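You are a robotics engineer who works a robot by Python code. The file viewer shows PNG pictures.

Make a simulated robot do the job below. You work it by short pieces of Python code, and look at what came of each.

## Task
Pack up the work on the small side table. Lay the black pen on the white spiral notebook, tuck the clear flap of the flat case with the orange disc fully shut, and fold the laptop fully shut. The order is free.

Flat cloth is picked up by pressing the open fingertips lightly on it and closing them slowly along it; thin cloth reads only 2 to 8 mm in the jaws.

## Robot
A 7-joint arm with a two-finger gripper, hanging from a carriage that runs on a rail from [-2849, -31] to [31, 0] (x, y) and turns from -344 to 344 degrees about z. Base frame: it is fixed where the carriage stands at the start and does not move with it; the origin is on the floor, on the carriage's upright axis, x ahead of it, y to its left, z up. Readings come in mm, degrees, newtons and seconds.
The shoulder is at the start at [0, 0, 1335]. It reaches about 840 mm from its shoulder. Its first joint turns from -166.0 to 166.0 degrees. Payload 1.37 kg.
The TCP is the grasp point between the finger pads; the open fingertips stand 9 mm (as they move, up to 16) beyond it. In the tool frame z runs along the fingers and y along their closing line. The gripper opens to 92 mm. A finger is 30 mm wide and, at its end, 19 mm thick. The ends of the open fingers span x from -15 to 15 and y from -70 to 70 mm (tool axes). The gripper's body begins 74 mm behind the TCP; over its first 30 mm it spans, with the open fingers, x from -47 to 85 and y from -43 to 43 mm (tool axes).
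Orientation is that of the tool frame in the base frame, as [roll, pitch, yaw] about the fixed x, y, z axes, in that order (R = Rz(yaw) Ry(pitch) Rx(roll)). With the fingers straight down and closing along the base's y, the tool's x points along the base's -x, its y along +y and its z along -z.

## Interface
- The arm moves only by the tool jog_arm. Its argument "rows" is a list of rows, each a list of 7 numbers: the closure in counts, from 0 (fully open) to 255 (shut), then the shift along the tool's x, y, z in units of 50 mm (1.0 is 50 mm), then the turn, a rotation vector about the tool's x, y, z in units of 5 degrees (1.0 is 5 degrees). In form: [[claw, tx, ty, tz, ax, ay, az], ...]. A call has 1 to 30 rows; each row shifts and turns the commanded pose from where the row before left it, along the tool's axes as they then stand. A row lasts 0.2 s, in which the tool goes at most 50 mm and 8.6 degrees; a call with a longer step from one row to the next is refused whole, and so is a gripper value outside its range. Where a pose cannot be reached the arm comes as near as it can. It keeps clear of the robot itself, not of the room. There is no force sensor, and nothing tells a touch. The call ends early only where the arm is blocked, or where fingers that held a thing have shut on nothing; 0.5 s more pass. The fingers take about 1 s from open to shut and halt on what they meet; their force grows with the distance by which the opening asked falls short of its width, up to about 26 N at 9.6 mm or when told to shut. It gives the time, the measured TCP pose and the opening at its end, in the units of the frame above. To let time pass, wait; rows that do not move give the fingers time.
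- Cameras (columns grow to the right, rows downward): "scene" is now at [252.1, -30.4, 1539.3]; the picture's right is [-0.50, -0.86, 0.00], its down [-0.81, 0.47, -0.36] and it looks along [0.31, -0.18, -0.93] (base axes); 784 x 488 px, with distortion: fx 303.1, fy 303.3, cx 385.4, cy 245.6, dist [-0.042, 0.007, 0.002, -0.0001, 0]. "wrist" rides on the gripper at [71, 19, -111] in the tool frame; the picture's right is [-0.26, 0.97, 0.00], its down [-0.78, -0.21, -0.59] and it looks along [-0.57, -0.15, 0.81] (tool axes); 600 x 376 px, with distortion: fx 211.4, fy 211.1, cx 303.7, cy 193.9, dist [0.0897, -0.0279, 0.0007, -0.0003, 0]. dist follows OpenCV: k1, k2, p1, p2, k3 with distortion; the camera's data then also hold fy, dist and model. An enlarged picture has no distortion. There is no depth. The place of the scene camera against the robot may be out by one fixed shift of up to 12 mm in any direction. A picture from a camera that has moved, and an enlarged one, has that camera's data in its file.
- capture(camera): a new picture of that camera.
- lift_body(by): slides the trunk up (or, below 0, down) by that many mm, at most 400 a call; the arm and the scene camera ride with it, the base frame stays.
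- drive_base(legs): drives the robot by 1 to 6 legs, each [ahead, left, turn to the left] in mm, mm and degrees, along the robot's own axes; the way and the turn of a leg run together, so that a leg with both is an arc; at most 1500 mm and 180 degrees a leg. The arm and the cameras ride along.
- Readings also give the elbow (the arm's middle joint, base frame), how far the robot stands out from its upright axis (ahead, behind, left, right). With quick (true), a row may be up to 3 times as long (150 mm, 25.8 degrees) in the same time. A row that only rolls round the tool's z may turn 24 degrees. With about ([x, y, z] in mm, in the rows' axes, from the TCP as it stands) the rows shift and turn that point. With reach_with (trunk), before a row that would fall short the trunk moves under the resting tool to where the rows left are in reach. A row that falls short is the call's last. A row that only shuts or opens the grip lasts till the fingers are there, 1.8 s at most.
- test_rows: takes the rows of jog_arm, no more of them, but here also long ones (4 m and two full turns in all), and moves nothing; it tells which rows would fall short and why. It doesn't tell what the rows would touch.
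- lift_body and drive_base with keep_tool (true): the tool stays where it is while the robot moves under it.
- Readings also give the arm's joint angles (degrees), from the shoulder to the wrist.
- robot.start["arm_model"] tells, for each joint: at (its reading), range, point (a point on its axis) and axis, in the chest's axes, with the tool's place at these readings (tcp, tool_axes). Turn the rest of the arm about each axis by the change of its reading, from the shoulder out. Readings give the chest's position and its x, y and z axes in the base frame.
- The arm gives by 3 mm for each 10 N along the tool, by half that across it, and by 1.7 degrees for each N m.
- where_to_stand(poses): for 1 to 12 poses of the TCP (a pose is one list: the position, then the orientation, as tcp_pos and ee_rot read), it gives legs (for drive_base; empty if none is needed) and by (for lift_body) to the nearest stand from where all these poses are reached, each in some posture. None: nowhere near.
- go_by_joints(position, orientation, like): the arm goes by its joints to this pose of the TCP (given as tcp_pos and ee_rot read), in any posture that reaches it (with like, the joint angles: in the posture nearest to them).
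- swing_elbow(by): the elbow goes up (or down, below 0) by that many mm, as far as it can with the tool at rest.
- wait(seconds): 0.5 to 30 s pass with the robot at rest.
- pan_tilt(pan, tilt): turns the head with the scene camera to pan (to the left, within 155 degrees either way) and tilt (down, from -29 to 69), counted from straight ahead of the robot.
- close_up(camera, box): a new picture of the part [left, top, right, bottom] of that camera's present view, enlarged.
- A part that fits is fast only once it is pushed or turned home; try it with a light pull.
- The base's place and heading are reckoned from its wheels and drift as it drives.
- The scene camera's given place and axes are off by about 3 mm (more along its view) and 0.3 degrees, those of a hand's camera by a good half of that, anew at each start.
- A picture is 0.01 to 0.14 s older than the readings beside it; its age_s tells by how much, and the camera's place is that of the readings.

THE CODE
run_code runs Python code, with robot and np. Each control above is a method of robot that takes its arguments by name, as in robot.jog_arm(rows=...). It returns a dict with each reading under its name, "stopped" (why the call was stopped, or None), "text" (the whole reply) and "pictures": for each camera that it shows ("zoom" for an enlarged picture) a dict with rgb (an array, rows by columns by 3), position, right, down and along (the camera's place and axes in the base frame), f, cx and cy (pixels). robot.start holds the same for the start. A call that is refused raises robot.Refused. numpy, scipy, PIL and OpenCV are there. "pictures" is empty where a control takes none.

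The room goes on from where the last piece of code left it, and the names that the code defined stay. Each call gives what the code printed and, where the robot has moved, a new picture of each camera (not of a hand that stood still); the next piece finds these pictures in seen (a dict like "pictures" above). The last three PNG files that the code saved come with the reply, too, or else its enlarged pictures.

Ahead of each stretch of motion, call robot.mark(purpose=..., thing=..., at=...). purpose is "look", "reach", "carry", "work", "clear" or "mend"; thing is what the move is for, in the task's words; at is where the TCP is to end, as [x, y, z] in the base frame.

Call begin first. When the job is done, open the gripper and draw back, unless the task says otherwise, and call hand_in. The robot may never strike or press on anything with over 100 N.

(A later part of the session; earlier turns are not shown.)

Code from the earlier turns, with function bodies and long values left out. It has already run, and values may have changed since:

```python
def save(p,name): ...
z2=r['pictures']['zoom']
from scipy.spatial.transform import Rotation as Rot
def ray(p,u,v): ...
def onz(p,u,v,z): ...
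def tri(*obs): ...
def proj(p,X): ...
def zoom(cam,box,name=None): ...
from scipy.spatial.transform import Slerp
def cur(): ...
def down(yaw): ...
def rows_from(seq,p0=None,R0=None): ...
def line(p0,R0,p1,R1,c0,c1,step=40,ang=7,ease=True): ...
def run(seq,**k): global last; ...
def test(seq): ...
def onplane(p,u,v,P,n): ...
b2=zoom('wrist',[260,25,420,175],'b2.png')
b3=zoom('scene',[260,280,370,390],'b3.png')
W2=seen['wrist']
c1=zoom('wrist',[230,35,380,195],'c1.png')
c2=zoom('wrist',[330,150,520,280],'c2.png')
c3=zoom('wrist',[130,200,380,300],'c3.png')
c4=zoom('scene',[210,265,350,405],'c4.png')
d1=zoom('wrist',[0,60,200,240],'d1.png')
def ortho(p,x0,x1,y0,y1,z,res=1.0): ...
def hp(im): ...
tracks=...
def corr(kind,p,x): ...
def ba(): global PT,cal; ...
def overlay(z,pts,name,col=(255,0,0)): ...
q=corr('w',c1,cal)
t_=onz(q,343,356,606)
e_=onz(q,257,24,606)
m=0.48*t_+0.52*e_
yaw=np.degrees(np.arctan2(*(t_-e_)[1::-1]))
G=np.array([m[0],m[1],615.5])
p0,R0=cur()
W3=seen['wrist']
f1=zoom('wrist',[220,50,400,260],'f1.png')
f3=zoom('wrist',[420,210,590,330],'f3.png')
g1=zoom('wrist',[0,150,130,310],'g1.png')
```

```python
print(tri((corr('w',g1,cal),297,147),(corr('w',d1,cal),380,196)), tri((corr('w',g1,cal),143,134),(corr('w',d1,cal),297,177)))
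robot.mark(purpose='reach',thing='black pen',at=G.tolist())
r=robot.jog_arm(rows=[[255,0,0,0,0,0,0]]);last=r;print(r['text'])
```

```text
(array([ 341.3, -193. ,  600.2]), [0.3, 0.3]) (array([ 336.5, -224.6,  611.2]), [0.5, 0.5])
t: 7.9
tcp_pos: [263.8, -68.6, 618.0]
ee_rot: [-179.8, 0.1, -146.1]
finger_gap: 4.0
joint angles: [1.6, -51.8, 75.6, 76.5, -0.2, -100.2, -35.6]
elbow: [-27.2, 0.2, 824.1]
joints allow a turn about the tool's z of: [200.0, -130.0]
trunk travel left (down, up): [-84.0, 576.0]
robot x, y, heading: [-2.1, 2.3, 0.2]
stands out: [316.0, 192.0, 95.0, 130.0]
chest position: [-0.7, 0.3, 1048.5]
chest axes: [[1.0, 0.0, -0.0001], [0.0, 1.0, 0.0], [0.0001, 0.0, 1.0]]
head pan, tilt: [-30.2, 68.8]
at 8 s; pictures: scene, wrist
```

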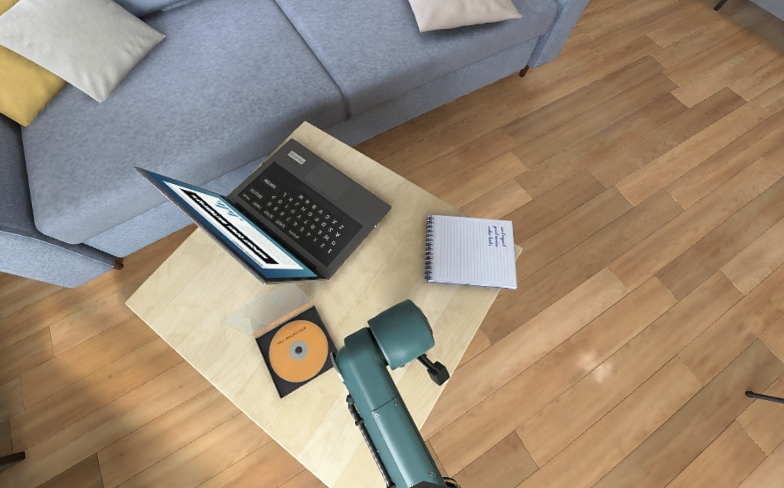

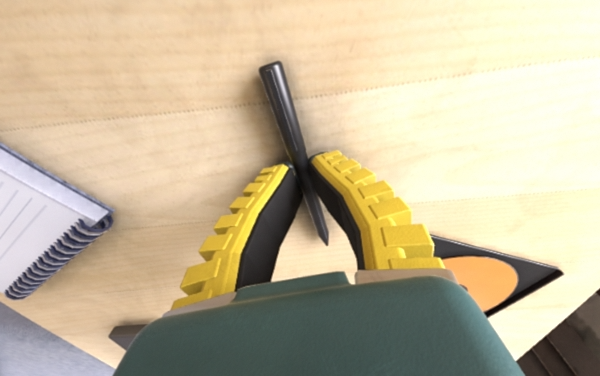

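```python
h1=zoom('wrist',[255,130,355,220],'h1.png')
```

```text
at 8 s; pictures: h1.png
```

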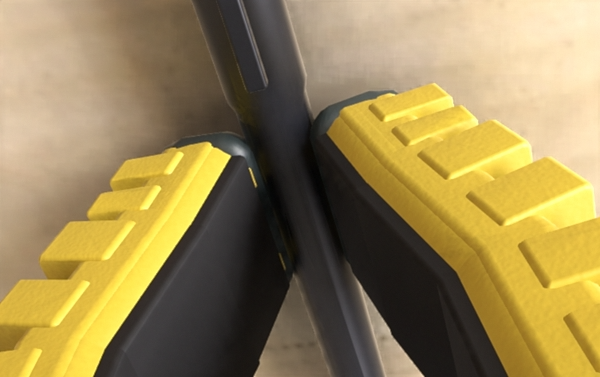

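```python
robot.mark(purpose='carry',thing='black pen',at=[360,-305,630])
p0,R0=cur()
r=run(line(p0,R0,p0+[2,-5,32],R0,255,255,step=15))
h2=zoom('wrist',[255,130,355,220],'h2.png')
```

```text
{'stopped': None, 't': 8.9, 'tcp_pos': [267.7, -74.3, 648.5], 'ee_rot': [-179.8, 0.1, -146.1], 'finger_gap': 1.2, 'joint angles': [3.0, -51.6, 78.6, 78.3, -0.2, -105.1, -37.0], 'elbow': [-21.1, 1.5, 826.5], 'chest position': [-0.6, 0.3, 1048.4]}
at 9 s; pictures: scene, wrist, h2.png
```

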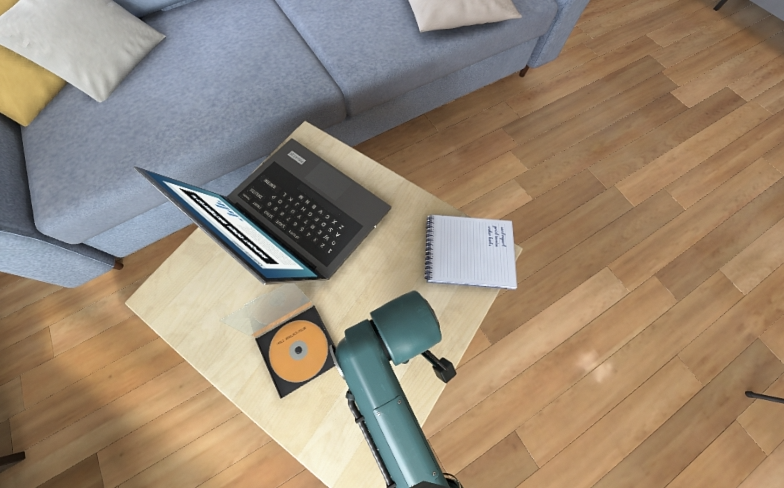

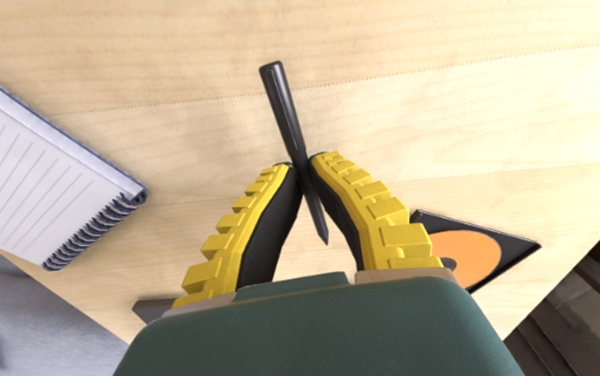

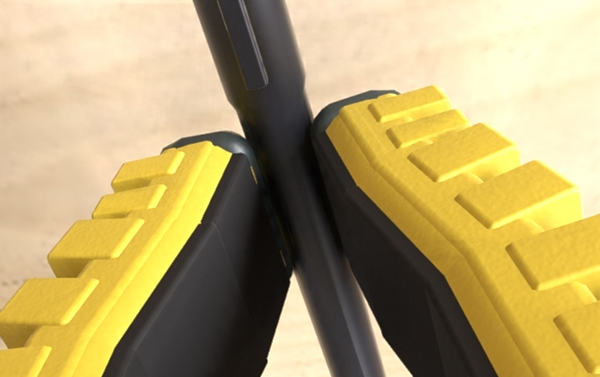

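```python
from scipy.interpolate import PchipInterpolator
def curve(wps,step=35,ang=7,ease=True):
    # wps: list of (p,R,c); smooth path through them
    P=np.array([w[0] for w in wps],float);Rs=Rot.concatenate([w[1] for w in wps]);C=[w[2] for w in wps]
    d=[max(np.linalg.norm(P[i+1]-P[i])/step,(Rs[i].inv()*Rs[i+1]).magnitude()*57.3/ang,1e-3) for i in range(len(P)-1)]
    u=np.concatenate([[0],np.cumsum(d)]);f=PchipInterpolator(u,P);sl=Slerp(u,Rs)
    n=int(np.ceil(u[-1]*(1.35 if ease else 1.0)));out=[]
    for i in range(1,n+1):
        t=i/n
        if ease:t=0.3*t+0.7*(3*t*t-2*t**3)
        t=min(t*u[-1],u[-1]);out.append((f(t),sl(t),round(float(np.interp(t,u,C)))))
    return out
p0,R0=cur()
Rp=down(34)
seq=curve([(p0,R0,255),([300,-165,668],Rp,255),([346,-302,660],Rp,255),([352,-318,642],Rp,255)],step=30)+[([352,-318,636],Rp,255),([352,-318,632],Rp,255),([352,-318,630],Rp,255)]
t=test(seq)
```

```text
every row is in reach
at 9 s; pictures: scene, wrist
```

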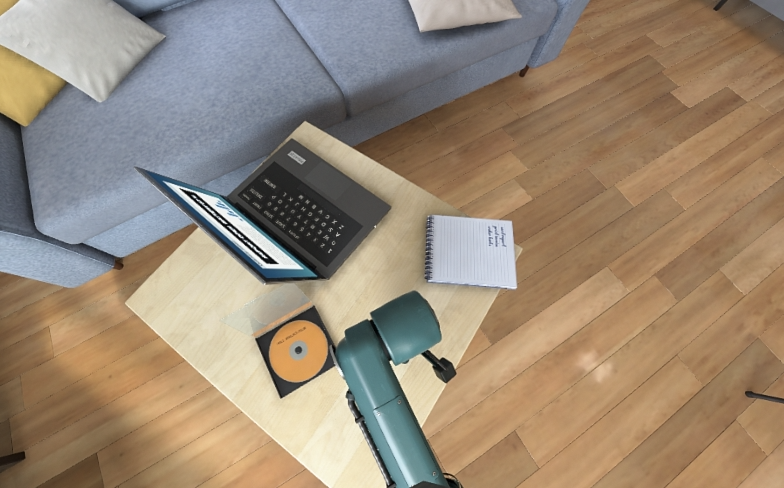

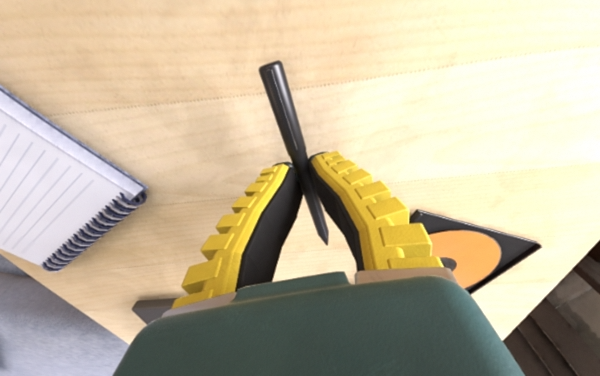

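```python
robot.mark(purpose='carry',thing='black pen',at=[352,-318,631])
seq[-1]=([352,-318,631],Rp,255);seq[-2]=([352,-318,633],Rp,255)
r=run(seq)
h3=zoom('wrist',[220,50,400,260],'h3.png')
```

```text
{'stopped': None, 't': 12.5, 'tcp_pos': [351.8, -319.2, 632.3], 'ee_rot': [-179.9, 0.2, -146.1], 'finger_gap': 3.5, 'joint angles': [34.8, 8.2, 55.1, 33.4, 0.1, -96.6, -68.8], 'elbow': [144.7, -101.7, 852.9], 'chest position': [-0.5, 0.3, 1048.5]}
at 13 s; pictures: scene, wrist, h3.png
```

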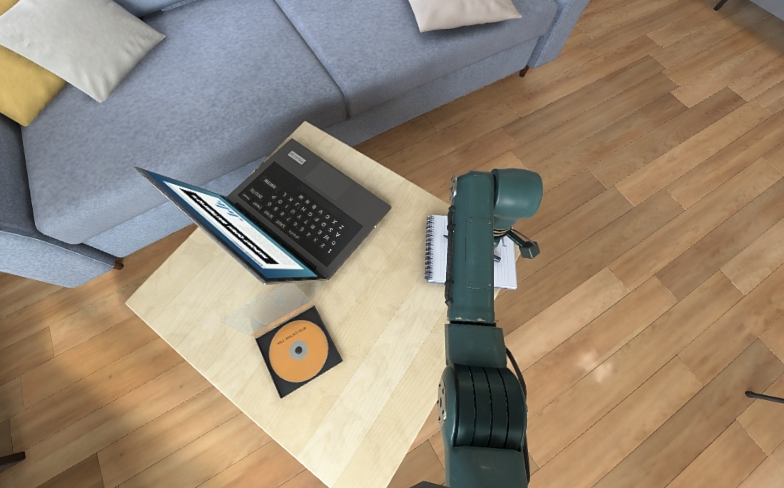

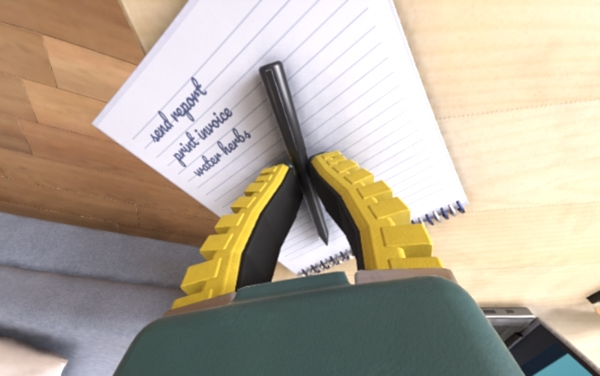

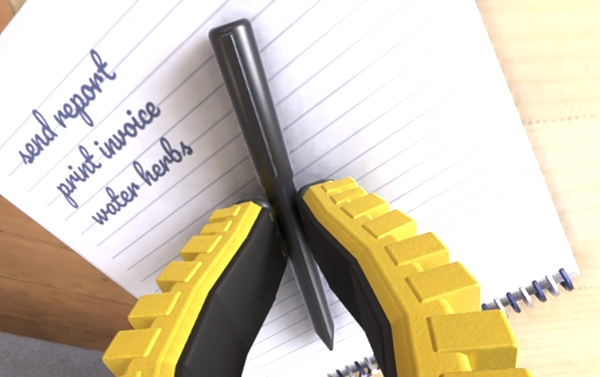

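```python
S4=seen['scene'];W4=seen['wrist']
i1=zoom('wrist',[470,280,600,376],'i1.png')
i2=zoom('scene',[250,235,360,305],'i2.png')
hd=PT['lapfar']-PT['lapnear'];hd[2]=0;hd/=np.linalg.norm(hd);nd=np.array([hd[1],-hd[0],0]);Z=np.array([0,0,1.])
print(hd,nd)
def LC(X): 
    d=np.array(X)-PT['lapnear'];return np.array([d@hd,d@nd,X[2]])
print('lidn',LC(PT['lidn']),'lidf',LC(PT['lidf']))
print('hinge',LC(onplane(corr('s',c4,cal),559,48,PT['lapnear'],hd)),LC(onplane(corr('w',z2,cal),285,47,PT['lapnear'],hd)))
for uv in [(418,205),(417,219),(60,216),(52,230)]:
    print(LC(onplane(corr('w',c3,cal),*uv,PT['lapnear'],hd)))
```

```text
[0.93 0.37 0.  ] [ 0.37 -0.93  0.  ]
lidn [  -0.72 -305.67  825.86] lidf [ 330.14 -305.38  827.42]
hinge [   0.   -225.93  614.78] [  -0.   -225.15  618.2 ]
[   0.   -226.25  604.3 ]
[   0.   -225.57  614.56]
[  0.     0.49 603.94]
[  0.    -0.21 614.27]
at 13 s; pictures: i1.png, i2.png
```

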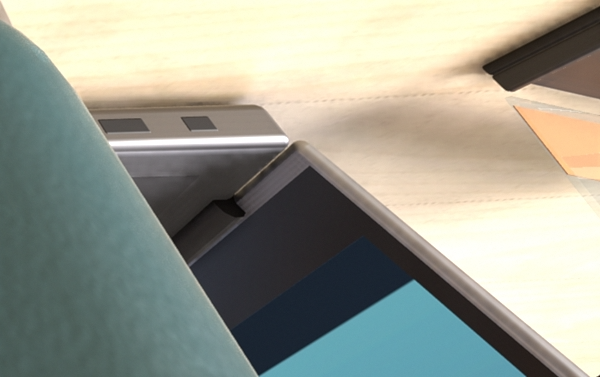

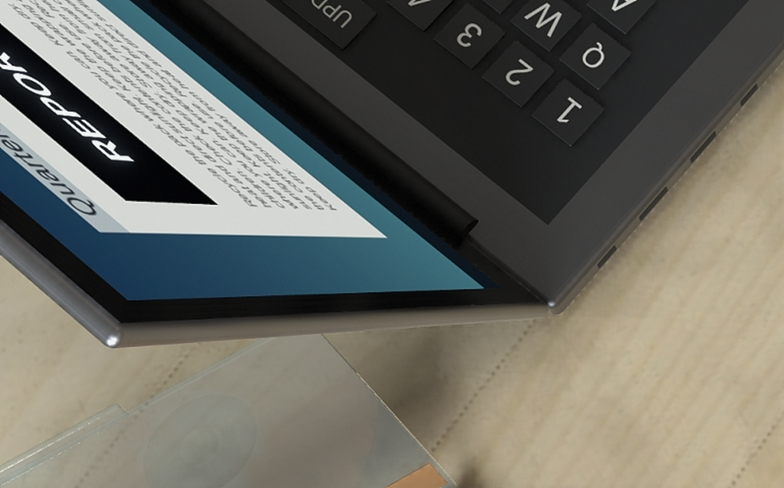

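```python
Hn=PT['lapnear']-222*nd;Hn[2]=617
def lean(l,yaw=0): return Rot.from_euler('z',yaw,degrees=True)*Rot.from_euler('y',-l,degrees=True)*down(0)
fz=np.arange(16,-75,-2.0)
fy=np.interp(-fz,[-16,-12,0,35,74],[8,17,22,38,43]);fx=np.interp(-fz,[-16,-12,0,74],[11,14,15,15])
FING=np.array([[sx*a,sy*b,c] for a,b,c in zip(fx,fy,fz) for sx in(-1,1) for sy in(-1,1)])
BODY=np.array([[x,y,z] for x in np.linspace(-47,85,8) for y in (-43,0,43) for z in(-74,-104)]+[[x,y,z] for x in (50,100) for y in(-5,45) for z in(-95,-135)])
def lidpose(th,R,s_=115,r_=197,gap=0):
    t=np.radians(th);e=np.cos(t)*nd+np.sin(t)*Z;b=-np.sin(t)*nd+np.cos(t)*Z
    base=Hn+s_*hd+r_*e-R.apply([0,0,10])
    pts=base+R.apply(FING)-Hn
    m=(pts@e)<225
    return base+b*(3.5+gap-(pts[m]@b).min())
def liddist(th,pts):
    t=np.radians(th);e=np.cos(t)*nd+np.sin(t)*Z;b=-np.sin(t)*nd+np.cos(t)*Z
    d=pts-Hn;q=np.stack([d@hd,d@e,d@b],1);return np.linalg.norm(q-np.clip(q,[0,0,-3],[332,225,3.5]),axis=1).min()
RL=lean(24)
for th in (112,100,90,75,60,45,30,15,0):
    p=lidpose(th,RL);print(th,p,round(liddist(th,p+RL.apply(BODY))))
p0,R0=cur()
pb=lidpose(112,RL,gap=22)
wps=[(p0,R0,175),(p0+[0,0,35],R0,175),([385,-200,775],lean(9,22),220),([470,50,868],lean(21,4),255),([pb[0],pb[1]-12,858],RL,255),(pb,RL,255)]
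seqA=curve(wps,step=42)
for p,R,c in seqA: print(p,c,round(liddist(112,p+R.apply(np.vstack([FING,BODY])))))
t=test(wps[1:]+[(lidpose(th,RL),RL,255) for th in (112,100,90,75,60,45,30,15,0,-2)])
```

```text
112 [511.41 143.17 790.31] 25
100 [529.11  99.02 813.49] 30
90 [544.43  60.79 823.14] 31
75 [566.62   5.43 822.35] 35
60 [586.21 -43.44 806.55] 40
45 [603.29 -86.03 777.33] 45
30 [ 616.44 -118.86  738.21] 50
15 [ 625.31 -140.97  690.94] 52
0 [ 629.18 -150.64  639.59] 52
[ 351.8  -319.2   644.88] 175 278
[ 351.8  -319.2   661.91] 175 283
[ 352.32 -317.24  680.01] 179 287
[ 355.23 -306.4   700.14] 186 284
[ 360.93 -285.33  721.45] 194 271
[ 369.09 -255.61  742.74] 203 251
[ 378.64 -221.69  762.8 ] 213 226
[ 388.04 -190.03  780.69] 222 203
[ 398.32 -157.69  798.82] 226 178
[ 409.9  -123.02  817.11] 231 151
[422.39 -86.73 834.26] 236 122
[435.38 -49.62 848.95] 242 95
[448.39 -12.54 860.01] 247 65
[460.99  23.67 866.49] 251 41
[473.02  58.73 867.92] 255 26
[487.43  98.76 866.17] 255 20
[499.37 132.95 862.61] 255 27
[503.83 150.2  857.93] 255 34
[503.83 156.29 843.45] 255 30
[503.83 160.05 820.25] 255 26
[503.83 161.74 798.16] 255 21
[503.83 162.11 782.07] 255 19
every row is in reach
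at 13 s; pictures: scene, wrist
```

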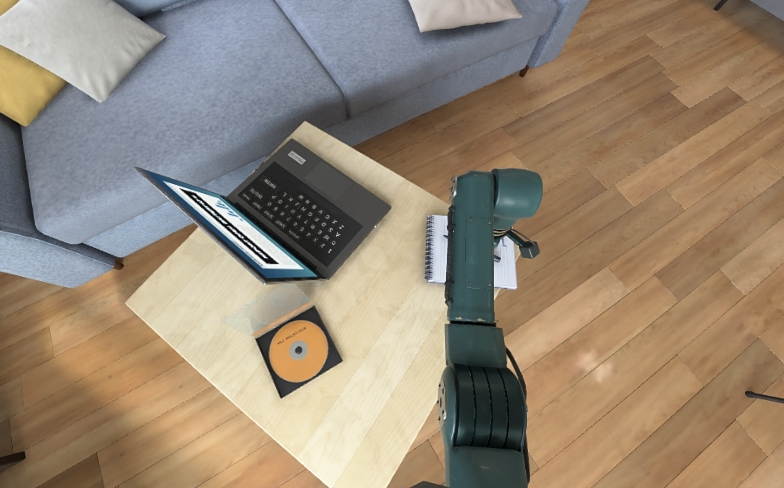

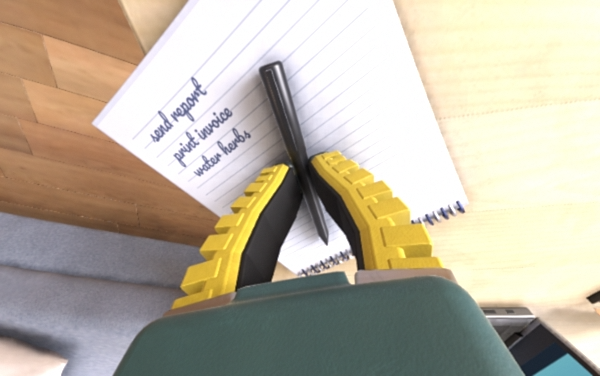

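```python
robot.mark(purpose='clear',thing='black pen',at=[352,-319,668])
r=robot.jog_arm(rows=[[180,0,0,0,0,0,0]]);last=r;print(r['tcp_pos'],r['finger_gap'])
wk=robot.capture(camera='wrist')['pictures']['wrist'];save(wk,'k1.png')
p0,R0=cur()
pb=lidpose(112,RL,gap=18)
robot.mark(purpose='reach',thing='laptop lid',at=pb.tolist())
wps=[(p0,R0,180),(p0+[0,0,35],R0,180),([385,-200,782],lean(9,22),220),([470,50,878],lean(21,4),255),([pb[0],pb[1]-8,864],RL,255),(pb,RL,255)]
r=run(curve(wps,step=42))
```

```text
[351.3, -318.1, 628.5] 28.0
{'stopped': None, 't': 18.0, 'tcp_pos': [503.0, 157.8, 782.6], 'ee_rot': [180.0, 23.9, -179.7], 'finger_gap': 0.1, 'joint angles': [-28.6, 2.3, 71.4, 42.3, -11.2, -94.5, 25.3], 'elbow': [146.2, 80.4, 879.2], 'chest position': [0.4, -0.3, 1045.3]}
at 18 s; pictures: scene, wrist, k1.png
```

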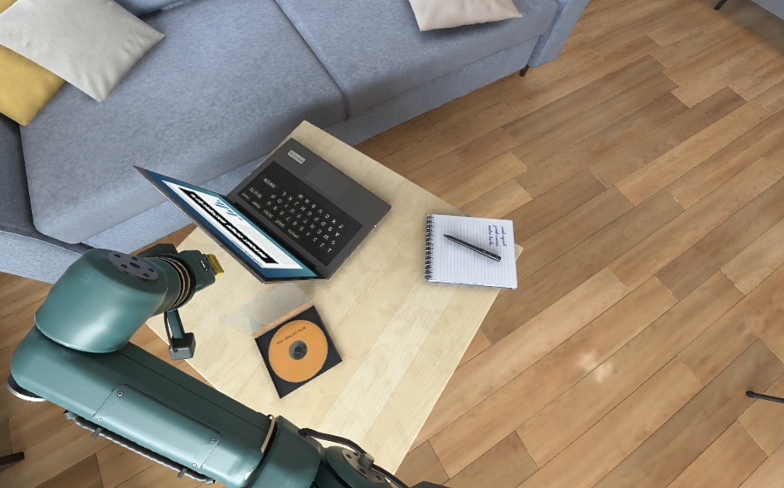

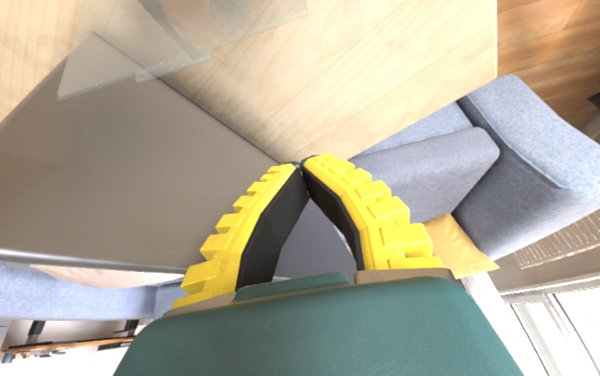

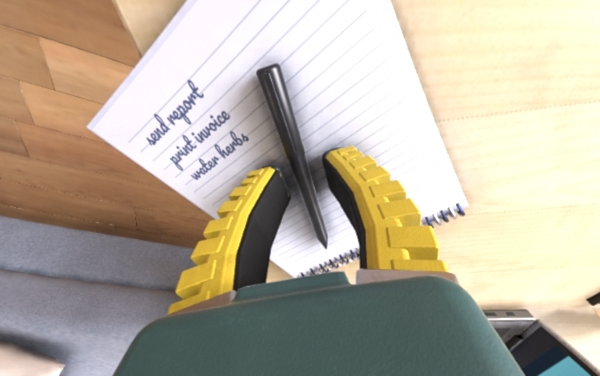

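```python
S5=seen['scene'];W5=seen['wrist']
j1=zoom('wrist',[40,0,320,120],'j1.png')
j2=zoom('wrist',[120,30,230,100],'j2.png')
p0,R0=cur()
pe=lidpose(30,RL)
robot.mark(purpose='work',thing='laptop lid',at=lidpose(0,RL).tolist())
ths=[112,109,105,100,95,90,85,80,75,70,65,60,55,50,45,40,35,30,26,23]
seq=[(lidpose(112,RL,gap=8),RL,255)]+[(lidpose(th,RL),RL,255) for th in ths]
r=run(seq)
```

```text
{'stopped': None, 't': 22.5, 'tcp_pos': [622.6, -130.2, 717.2], 'ee_rot': [-180.0, 23.9, 179.8], 'finger_gap': 0.1, 'joint angles': [7.4, 35.4, 41.1, 22.0, 3.1, -74.7, -7.5], 'elbow': [246.4, -29.0, 916.9], 'chest position': [0.4, -0.3, 1045.2]}
at 22 s; pictures: scene, wrist, j1.png, j2.png
```

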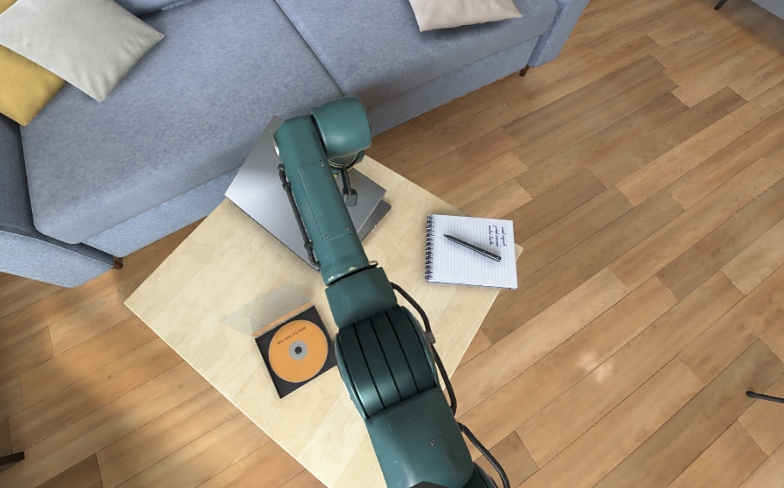

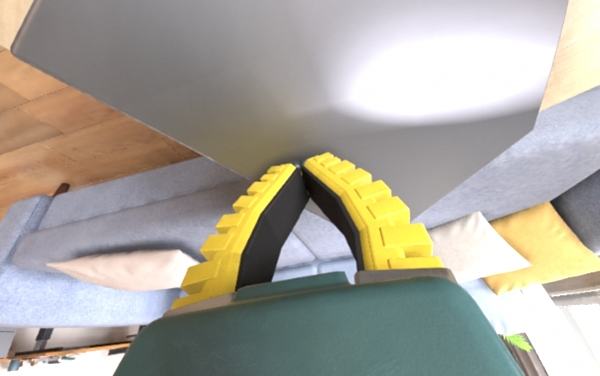

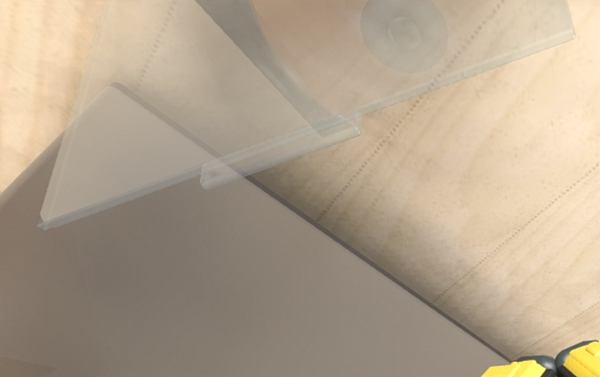

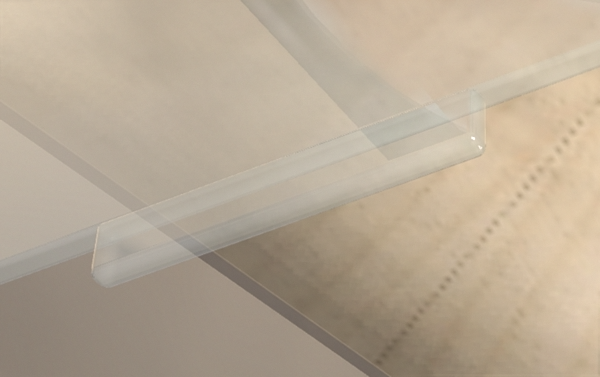

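```python
print(LC(onplane(corr('w',seen['wrist'],cal),13,52,PT['lapnear'],hd)))
robot.mark(purpose='work',thing='laptop lid',at=lidpose(0,RL).tolist())
seq=[(lidpose(th,RL),RL,255) for th in (20,16,12,8.5,5.5,3.2,1.5,0.5,0)]
print(seq[-1][0])
r=run(seq)
l1=zoom('scene',[290,170,410,290],'l1.png')
l2=zoom('wrist',[0,0,130,110],'l2.png')
```

```text
[ -0.   -20.74 709.42]
[ 629.18 -150.64  639.59]
{'stopped': None, 't': 24.6, 'tcp_pos': [628.5, -151.4, 640.9], 'ee_rot': [-180.0, 24.0, -179.6], 'finger_gap': 0.1, 'joint angles': [9.5, 45.3, 23.0, 16.6, 4.5, -61.2, -11.2], 'elbow': [265.5, -45.2, 907.5], 'chest position': [0.4, -0.3, 1045.3]}
at 25 s; pictures: scene, wrist, l1.png, l2.png
```

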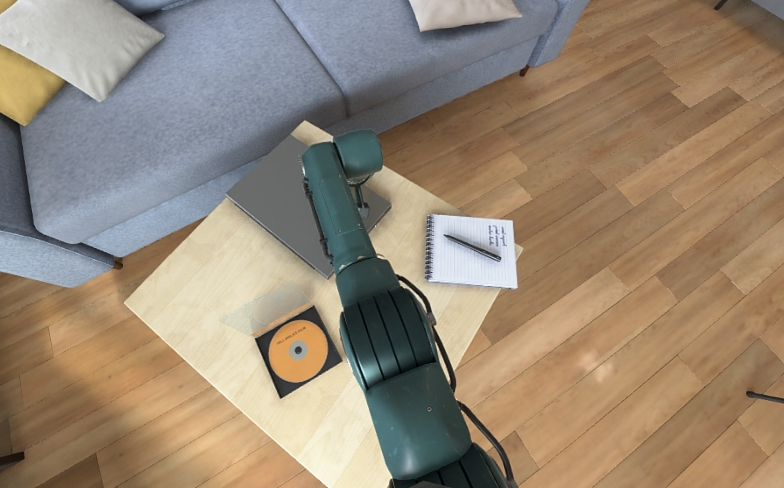

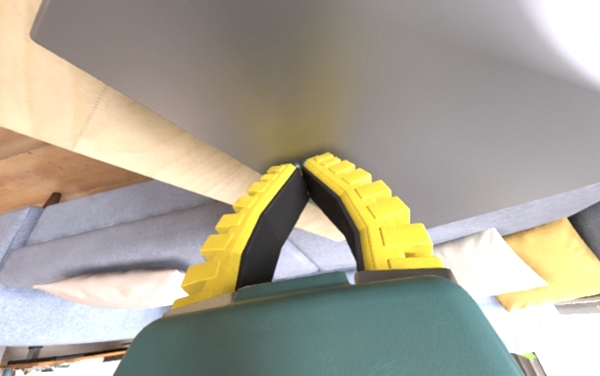

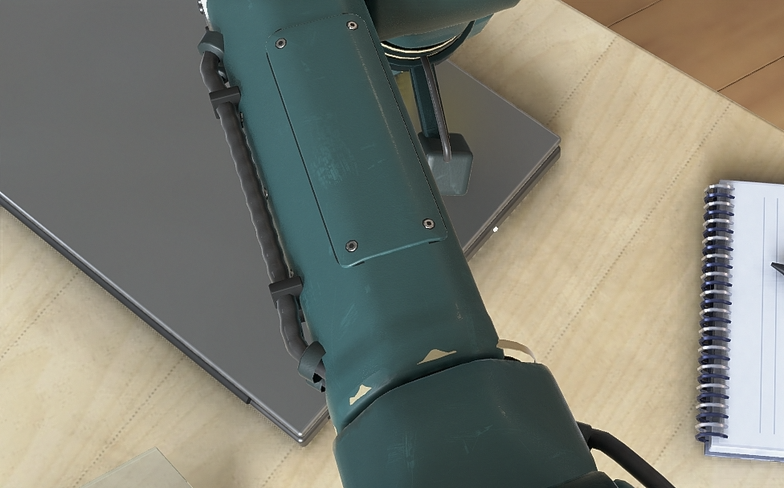

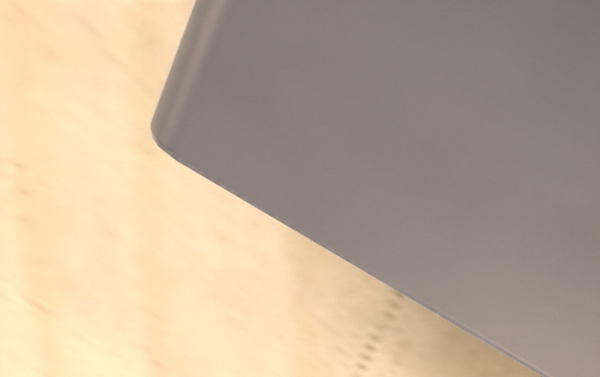

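```python
m1=zoom('scene',[365,195,400,235],'m1.png')
p0,R0=cur()
robot.mark(purpose='work',thing='laptop lid',at=(p0+[0,0,-3.5]).tolist())
r=run([(p0+[0,0,-2],R0,255),(p0+[0,0,-3.5],R0,255)])
m2=zoom('scene',[365,195,400,235],'m2.png')
```

```text
{'stopped': None, 't': 25.3, 'tcp_pos': [628.3, -150.6, 638.9], 'ee_rot': [-179.9, 24.1, -179.5], 'finger_gap': 0.1, 'joint angles': [9.5, 45.8, 22.2, 16.4, 4.5, -60.7, -11.3], 'elbow': [266.0, -45.1, 912.2], 'chest position': [0.3, -0.3, 1045.3]}
at 25 s; pictures: scene, wrist, m1.png, m2.png
```

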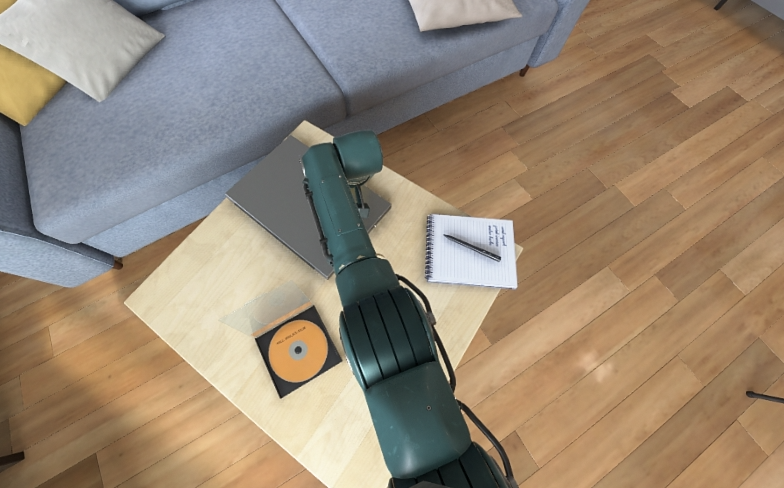

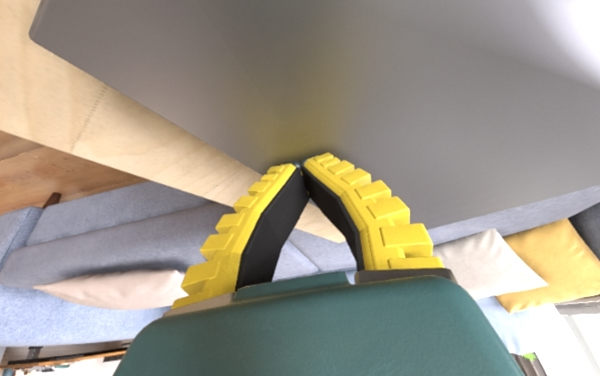

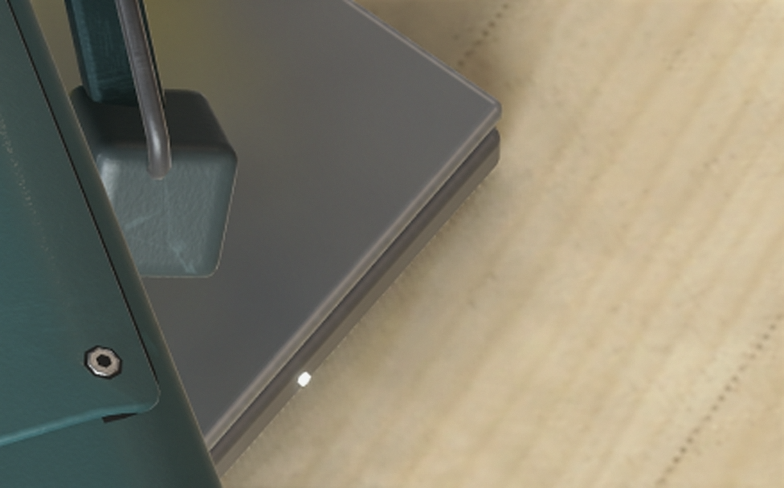

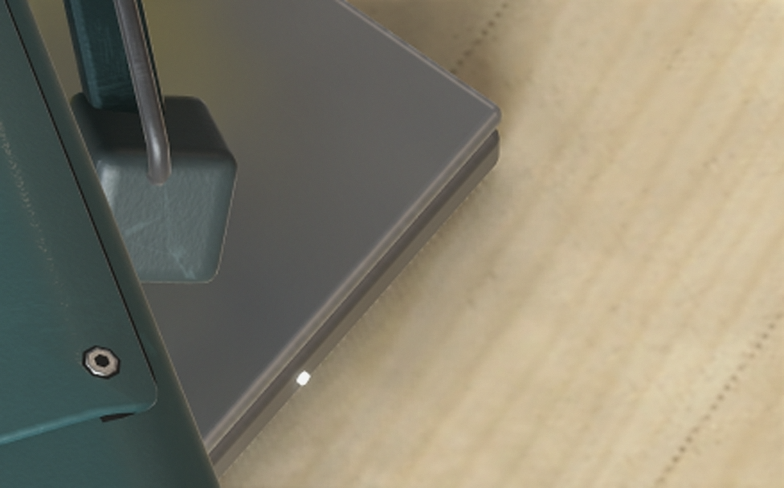

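```python
p0,R0=cur()
robot.mark(purpose='work',thing='laptop lid',at=(p0+[0,0,-3]).tolist())
r=run([(p0+[0,0,-3],R0,255)])
m3=zoom('scene',[365,195,400,235],'m3.png')
for m,uv in ((m1,(499,104)),(m2,(498,109))): print(LC(onplane(corr('s',m,cal),*uv,PT['lapnear'],hd)))
```

```text
{'stopped': None, 't': 25.7, 'tcp_pos': [628.5, -150.6, 638.7], 'ee_rot': [-179.9, 24.1, -179.5], 'finger_gap': 0.1, 'joint angles': [9.5, 46.1, 21.9, 16.3, 4.5, -60.6, -11.3], 'elbow': [266.0, -45.1, 912.2], 'chest position': [0.1, -0.2, 1045.4]}
[  0.    -0.02 625.43]
[ -0.    -0.13 623.3 ]
at 26 s; pictures: scene, wrist, m3.png
```

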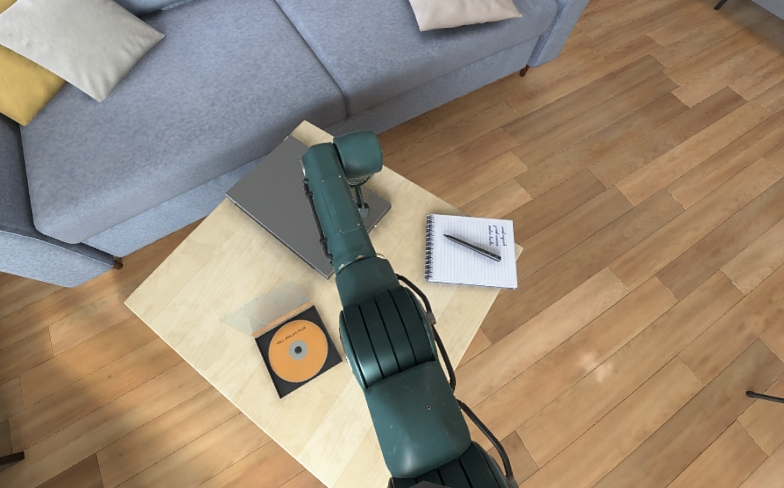

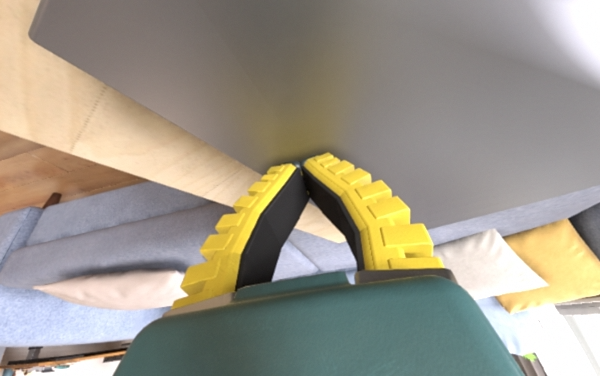

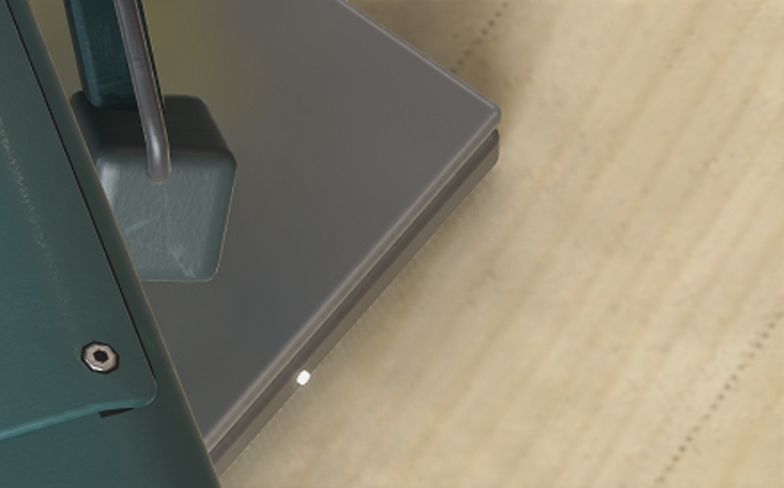

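```python
n1=zoom('scene',[210,265,350,405],'n1.png')
tracks['flap'].append(('w',j1,575,36))
tracks['tabL']=[('w',j2,484,152),('s',c4,272,136)]
tracks['tabR']=[('w',j2,95,281),('s',c4,347,98)]
ba()
```

```text
cal [-8.58 -0.78 -0.2  -0.09 -0.01 -0.26 -2.22  0.7  -0.16  0.05 -0.    0.38] cost 14.089420897586727
pentip [322.8  -31.37 609.15] [1.29 1.35 1.77]
tabc [ 296.72 -428.7   603.78] [1.54 3.4  5.92]
tabfar [ 893.07 -149.29  602.97] [5.7  2.25 6.21]
lapnear [ 536.17 -216.95  614.54] [1.62 1.24 2.09]
lapfar [845.17 -93.3  614.84] [5.4  1.93 6.16]
Z [545.51 -89.92 621.27] [4.21 1.63 9.48]
hub [350.84 108.5  609.57] [ 3.92  5.42 24.11]
casec4 [286.89 176.01 609.81] [1.53 1.63 1.5 ]
casec3 [415.81 177.32 609.1 ] [ 3.03  3.35 10.52]
casec2 [416.58  42.12 608.38] [1.43 1.46 2.22]
flap [441.04 180.16 731.45] [1.83 1.42 3.12]
lidn [422.05  66.69 826.01] [2.44 1.58 5.6 ]
lidf [729.41 189.32 828.  ] [3.15 1.9  3.05]
l1 [ 334.35 -222.98  614.86] [1.4  1.39 2.42]
l2 [ 449.5  -302.37  614.51] [1.56 1.37 2.01]
nbn [ 232.29 -352.9   616.17] [1.45 3.07 5.99]
nbf [ 362.69 -443.56  615.54] [1.71 3.71 5.86]
led [ 510.51 -158.81  612.42] [2.45 1.54 5.78]
tabL [441.71 130.12 740.16] [1.36 1.31 2.11]
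tabR [440.55  90.63 741.98] [1.18 1.34 1.84]
at 26 s; pictures: n1.png
```

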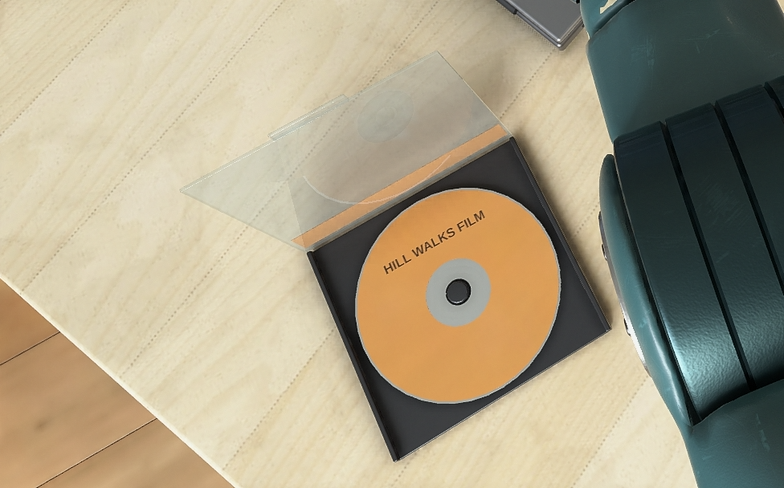

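```python
Hc=np.array([417,110,610.]);nc=np.array([-1,0,0.]);hc=np.array([0,1,0.])
def flappose(th,R,r_=116,gap=0):
    t=np.radians(th);e=np.cos(t)*nc+np.sin(t)*Z;b=-np.sin(t)*nc+np.cos(t)*Z
    base=Hc+r_*e-R.apply([11,0,13])
    pts=base+R.apply(FING)-Hc
    m=(pts@e)<134
    return base+b*(1+gap-(pts[m]@b).min())
def flapdist(th,pts):
    t=np.radians(th);e=np.cos(t)*nc+np.sin(t)*Z;b=-np.sin(t)*nc+np.cos(t)*Z
    d=pts-Hc;q=np.stack([d@hc,d@e,d@b],1);return np.linalg.norm(q-np.clip(q,[-70,0,-3],[70,134,1]),axis=1).min()
RF=lean(4)
p0,R0=cur()
pf=flappose(101,RF,gap=14)
wps=[(p0,R0,255),(p0+[-4,3,28],R0,255),([555,-10,712],lean(12),255),([492,92,733],RF,255),(pf,RF,255)]
seqB=curve(wps,step=42)
for p,R,c in seqB: print(p,round(flapdist(101,p+R.apply(FING))),round(flapdist(101,p+R.apply(BODY))))
for th in (101,90,75,60,45,30,15,0):
    p=flappose(th,RF);print(th,p,round(flapdist(th,p+RF.apply(BODY))))
t=test(wps[1:]+[(flappose(th,RF),RF,255) for th in (101,90,75,60,45,30,15,0,-3)])
```

```text
[ 626.76 -149.61  655.3 ] 204 150
[ 622.2  -144.99  671.75] 196 146
[ 612.12 -127.33  684.28] 179 130
[595.93 -93.66 694.96] 148 94
[575.61 -50.44 703.74] 113 55
[554.9   -9.83 712.04] 88 29
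[535.87  24.99 721.2 ] 73 38
[517.36  56.91 728.79] 57 52
[499.64  82.6  732.59] 40 60
[483.82 100.3  733.04] 25 62
[472.54 110.   733.07] 13 63
101 [458.8  110.   735.74] 67
90 [433.24 110.   739.74] 69
75 [400.67 110.   736.75] 70
60 [371.89 110.   725.82] 72
45 [347.14 110.   707.86] 75
30 [328.35 110.   684.76] 79
15 [316.01 110.   657.46] 84
0 [311.07 110.   627.73] 89
every row is in reach
at 26 s; pictures: scene, wrist
```

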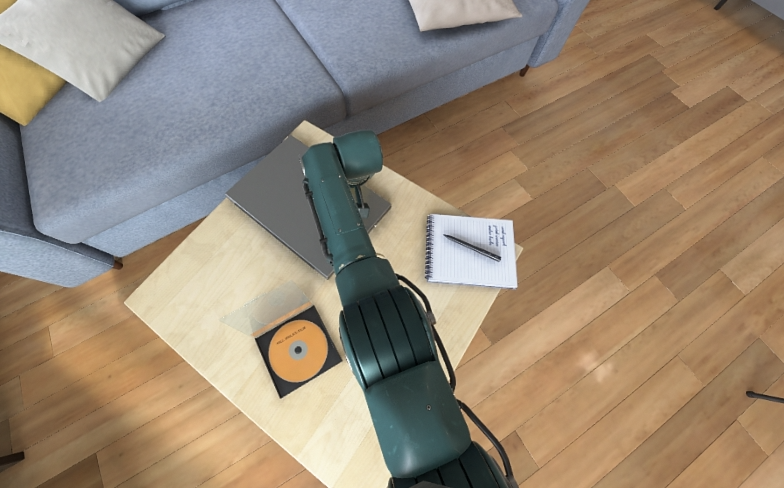

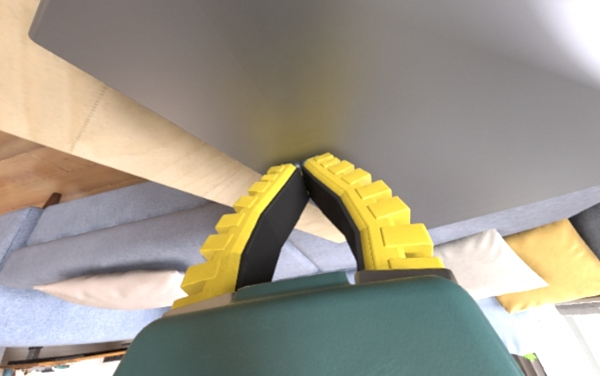

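```python
pf=flappose(101,RF,gap=12)+[0,0,2]
robot.mark(purpose='reach',thing='clear flap of the disc case',at=pf.tolist())
wps=[(p0,R0,255),(p0+[-4,3,32],R0,255),([555,-10,728],lean(11),255),([492,92,738],RF,255),(pf,RF,255)]
r=run(curve(wps,step=42))
o1=zoom('wrist',[170,0,440,200],'o1.png')
o2=zoom('scene',[365,195,400,235],'o2.png')
```

```text
{'stopped': None, 't': 28.6, 'tcp_pos': [468.8, 112.6, 731.7], 'ee_rot': [-179.8, 4.3, 179.5], 'finger_gap': 0.1, 'joint angles': [-21.6, 6.9, 67.3, 36.7, -1.9, -106.8, 21.4], 'elbow': [165.9, 62.4, 881.4], 'chest position': [0.5, -0.5, 1045.3]}
at 29 s; pictures: scene, wrist, o1.png, o2.png
```

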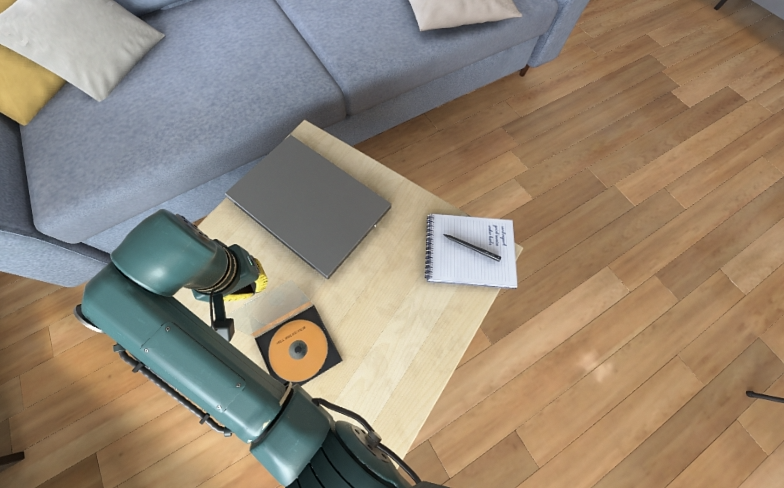

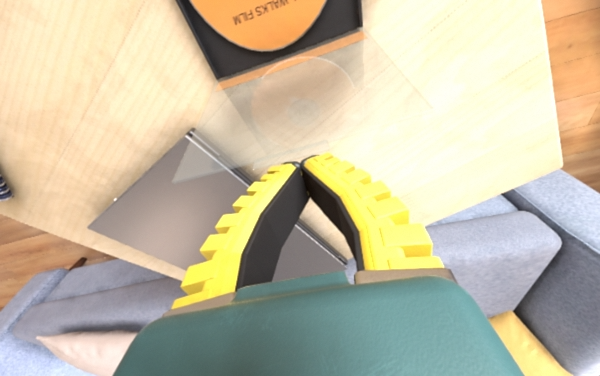

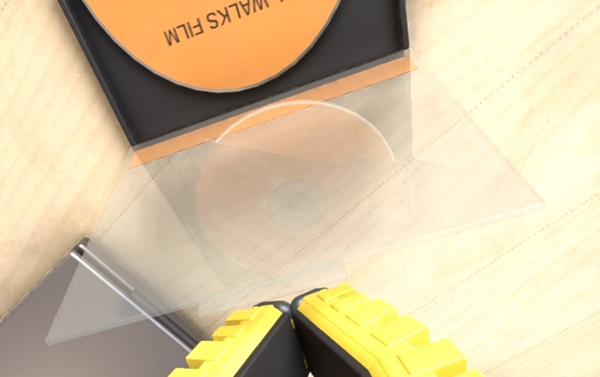

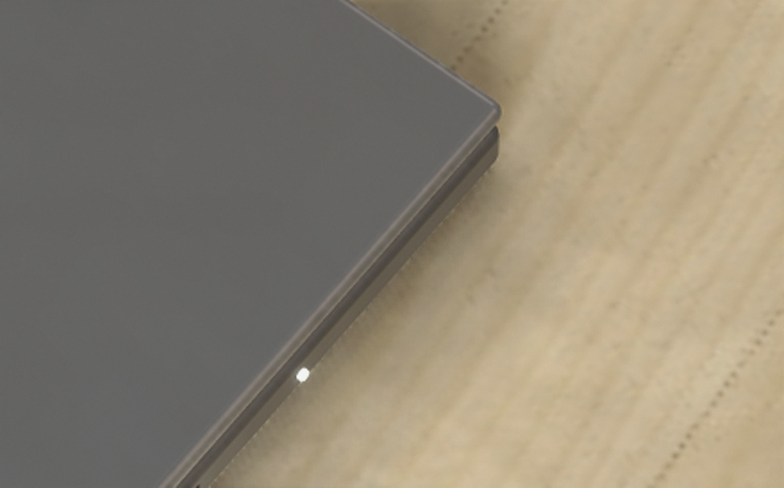

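```python
q=corr('w',o1,cal);print(onz(q,131,148,609),onz(q,409,50,609))
robot.mark(purpose='work',thing='clear flap of the disc case',at=flappose(0,RF).tolist())
ths=[102,97,91,84,77,70,63,56,49,42,35,28,22,17,13]
seq=[(flappose(101,RF,gap=6),RF,255)]+[(flappose(th,RF),RF,255) for th in ths]
r=run(seq)
o3=zoom('wrist',[170,70,440,280],'o3.png')
```

```text
[418.86  41.36 609.  ] [417.55 178.14 609.  ]
{'stopped': None, 't': 32.3, 'tcp_pos': [318.0, 108.0, 651.1], 'ee_rot': [179.9, 3.9, -179.9], 'finger_gap': 0.1, 'joint angles': [-30.5, -38.7, 77.1, 68.1, -2.0, -103.1, 29.9], 'elbow': [23.8, 12.6, 819.6], 'chest position': [0.5, -0.3, 1045.3]}
at 32 s; pictures: scene, wrist, o3.png
```

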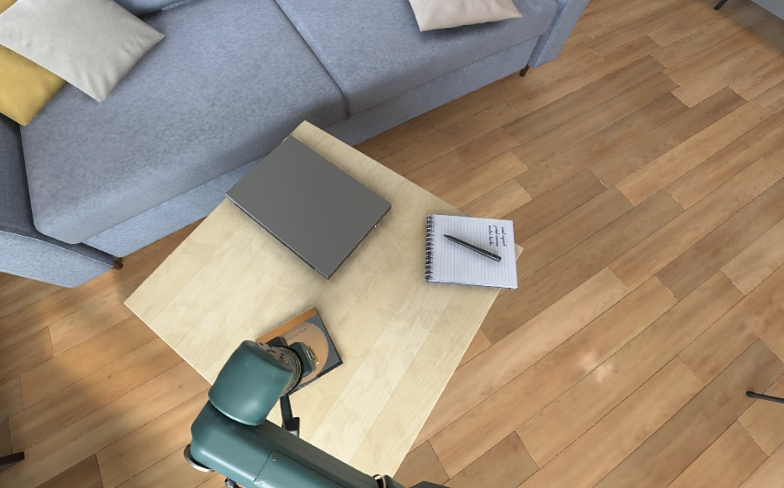

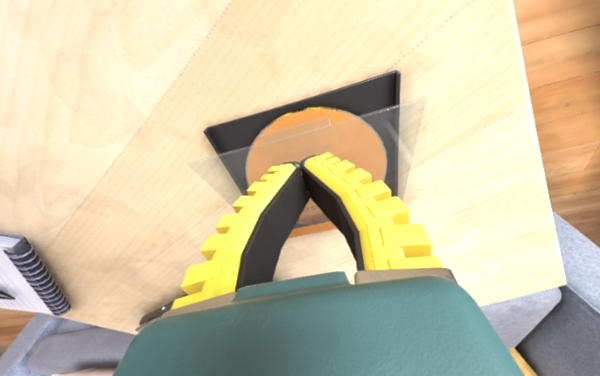

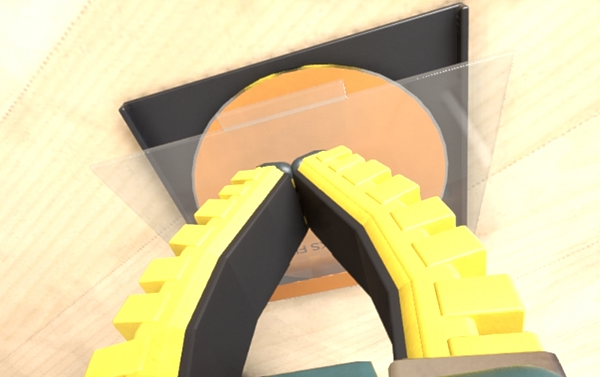

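```python
q=corr('w',o3,cal);print(onz(q,119,109,609),onz(q,468,6,609), onplane(q,90,165,[0,41,0],hc),onplane(q,514,51,[0,179,0],hc))
robot.mark(purpose='work',thing='clear flap of the disc case',at=[310,110,626])
seq=[([314,110,644],RF,255),([312,110,637],RF,255),([310.5,110,631],RF,255),([310,110,627.5],RF,255)]
r=run(seq)
o4=zoom('wrist',[170,70,440,280],'o4.png')
o5=zoom('wrist',[375,85,445,165],'o5.png')
o6=zoom('wrist',[175,140,255,205],'o6.png')
```

```text
[283.44  43.17 609.  ] [283.2  178.55 609.  ] [288.75  41.   642.06] [288.23 179.   644.08]
{'stopped': None, 't': 33.4, 'tcp_pos': [308.7, 110.5, 628.8], 'ee_rot': [180.0, 4.0, -179.9], 'finger_gap': 0.1, 'joint angles': [-31.8, -40.3, 74.9, 68.4, -2.0, -99.7, 31.3], 'elbow': [14.2, 9.4, 814.6], 'chest position': [0.4, -0.3, 1045.2]}
at 33 s; pictures: scene, wrist, o4.png, o5.png, o6.png
```

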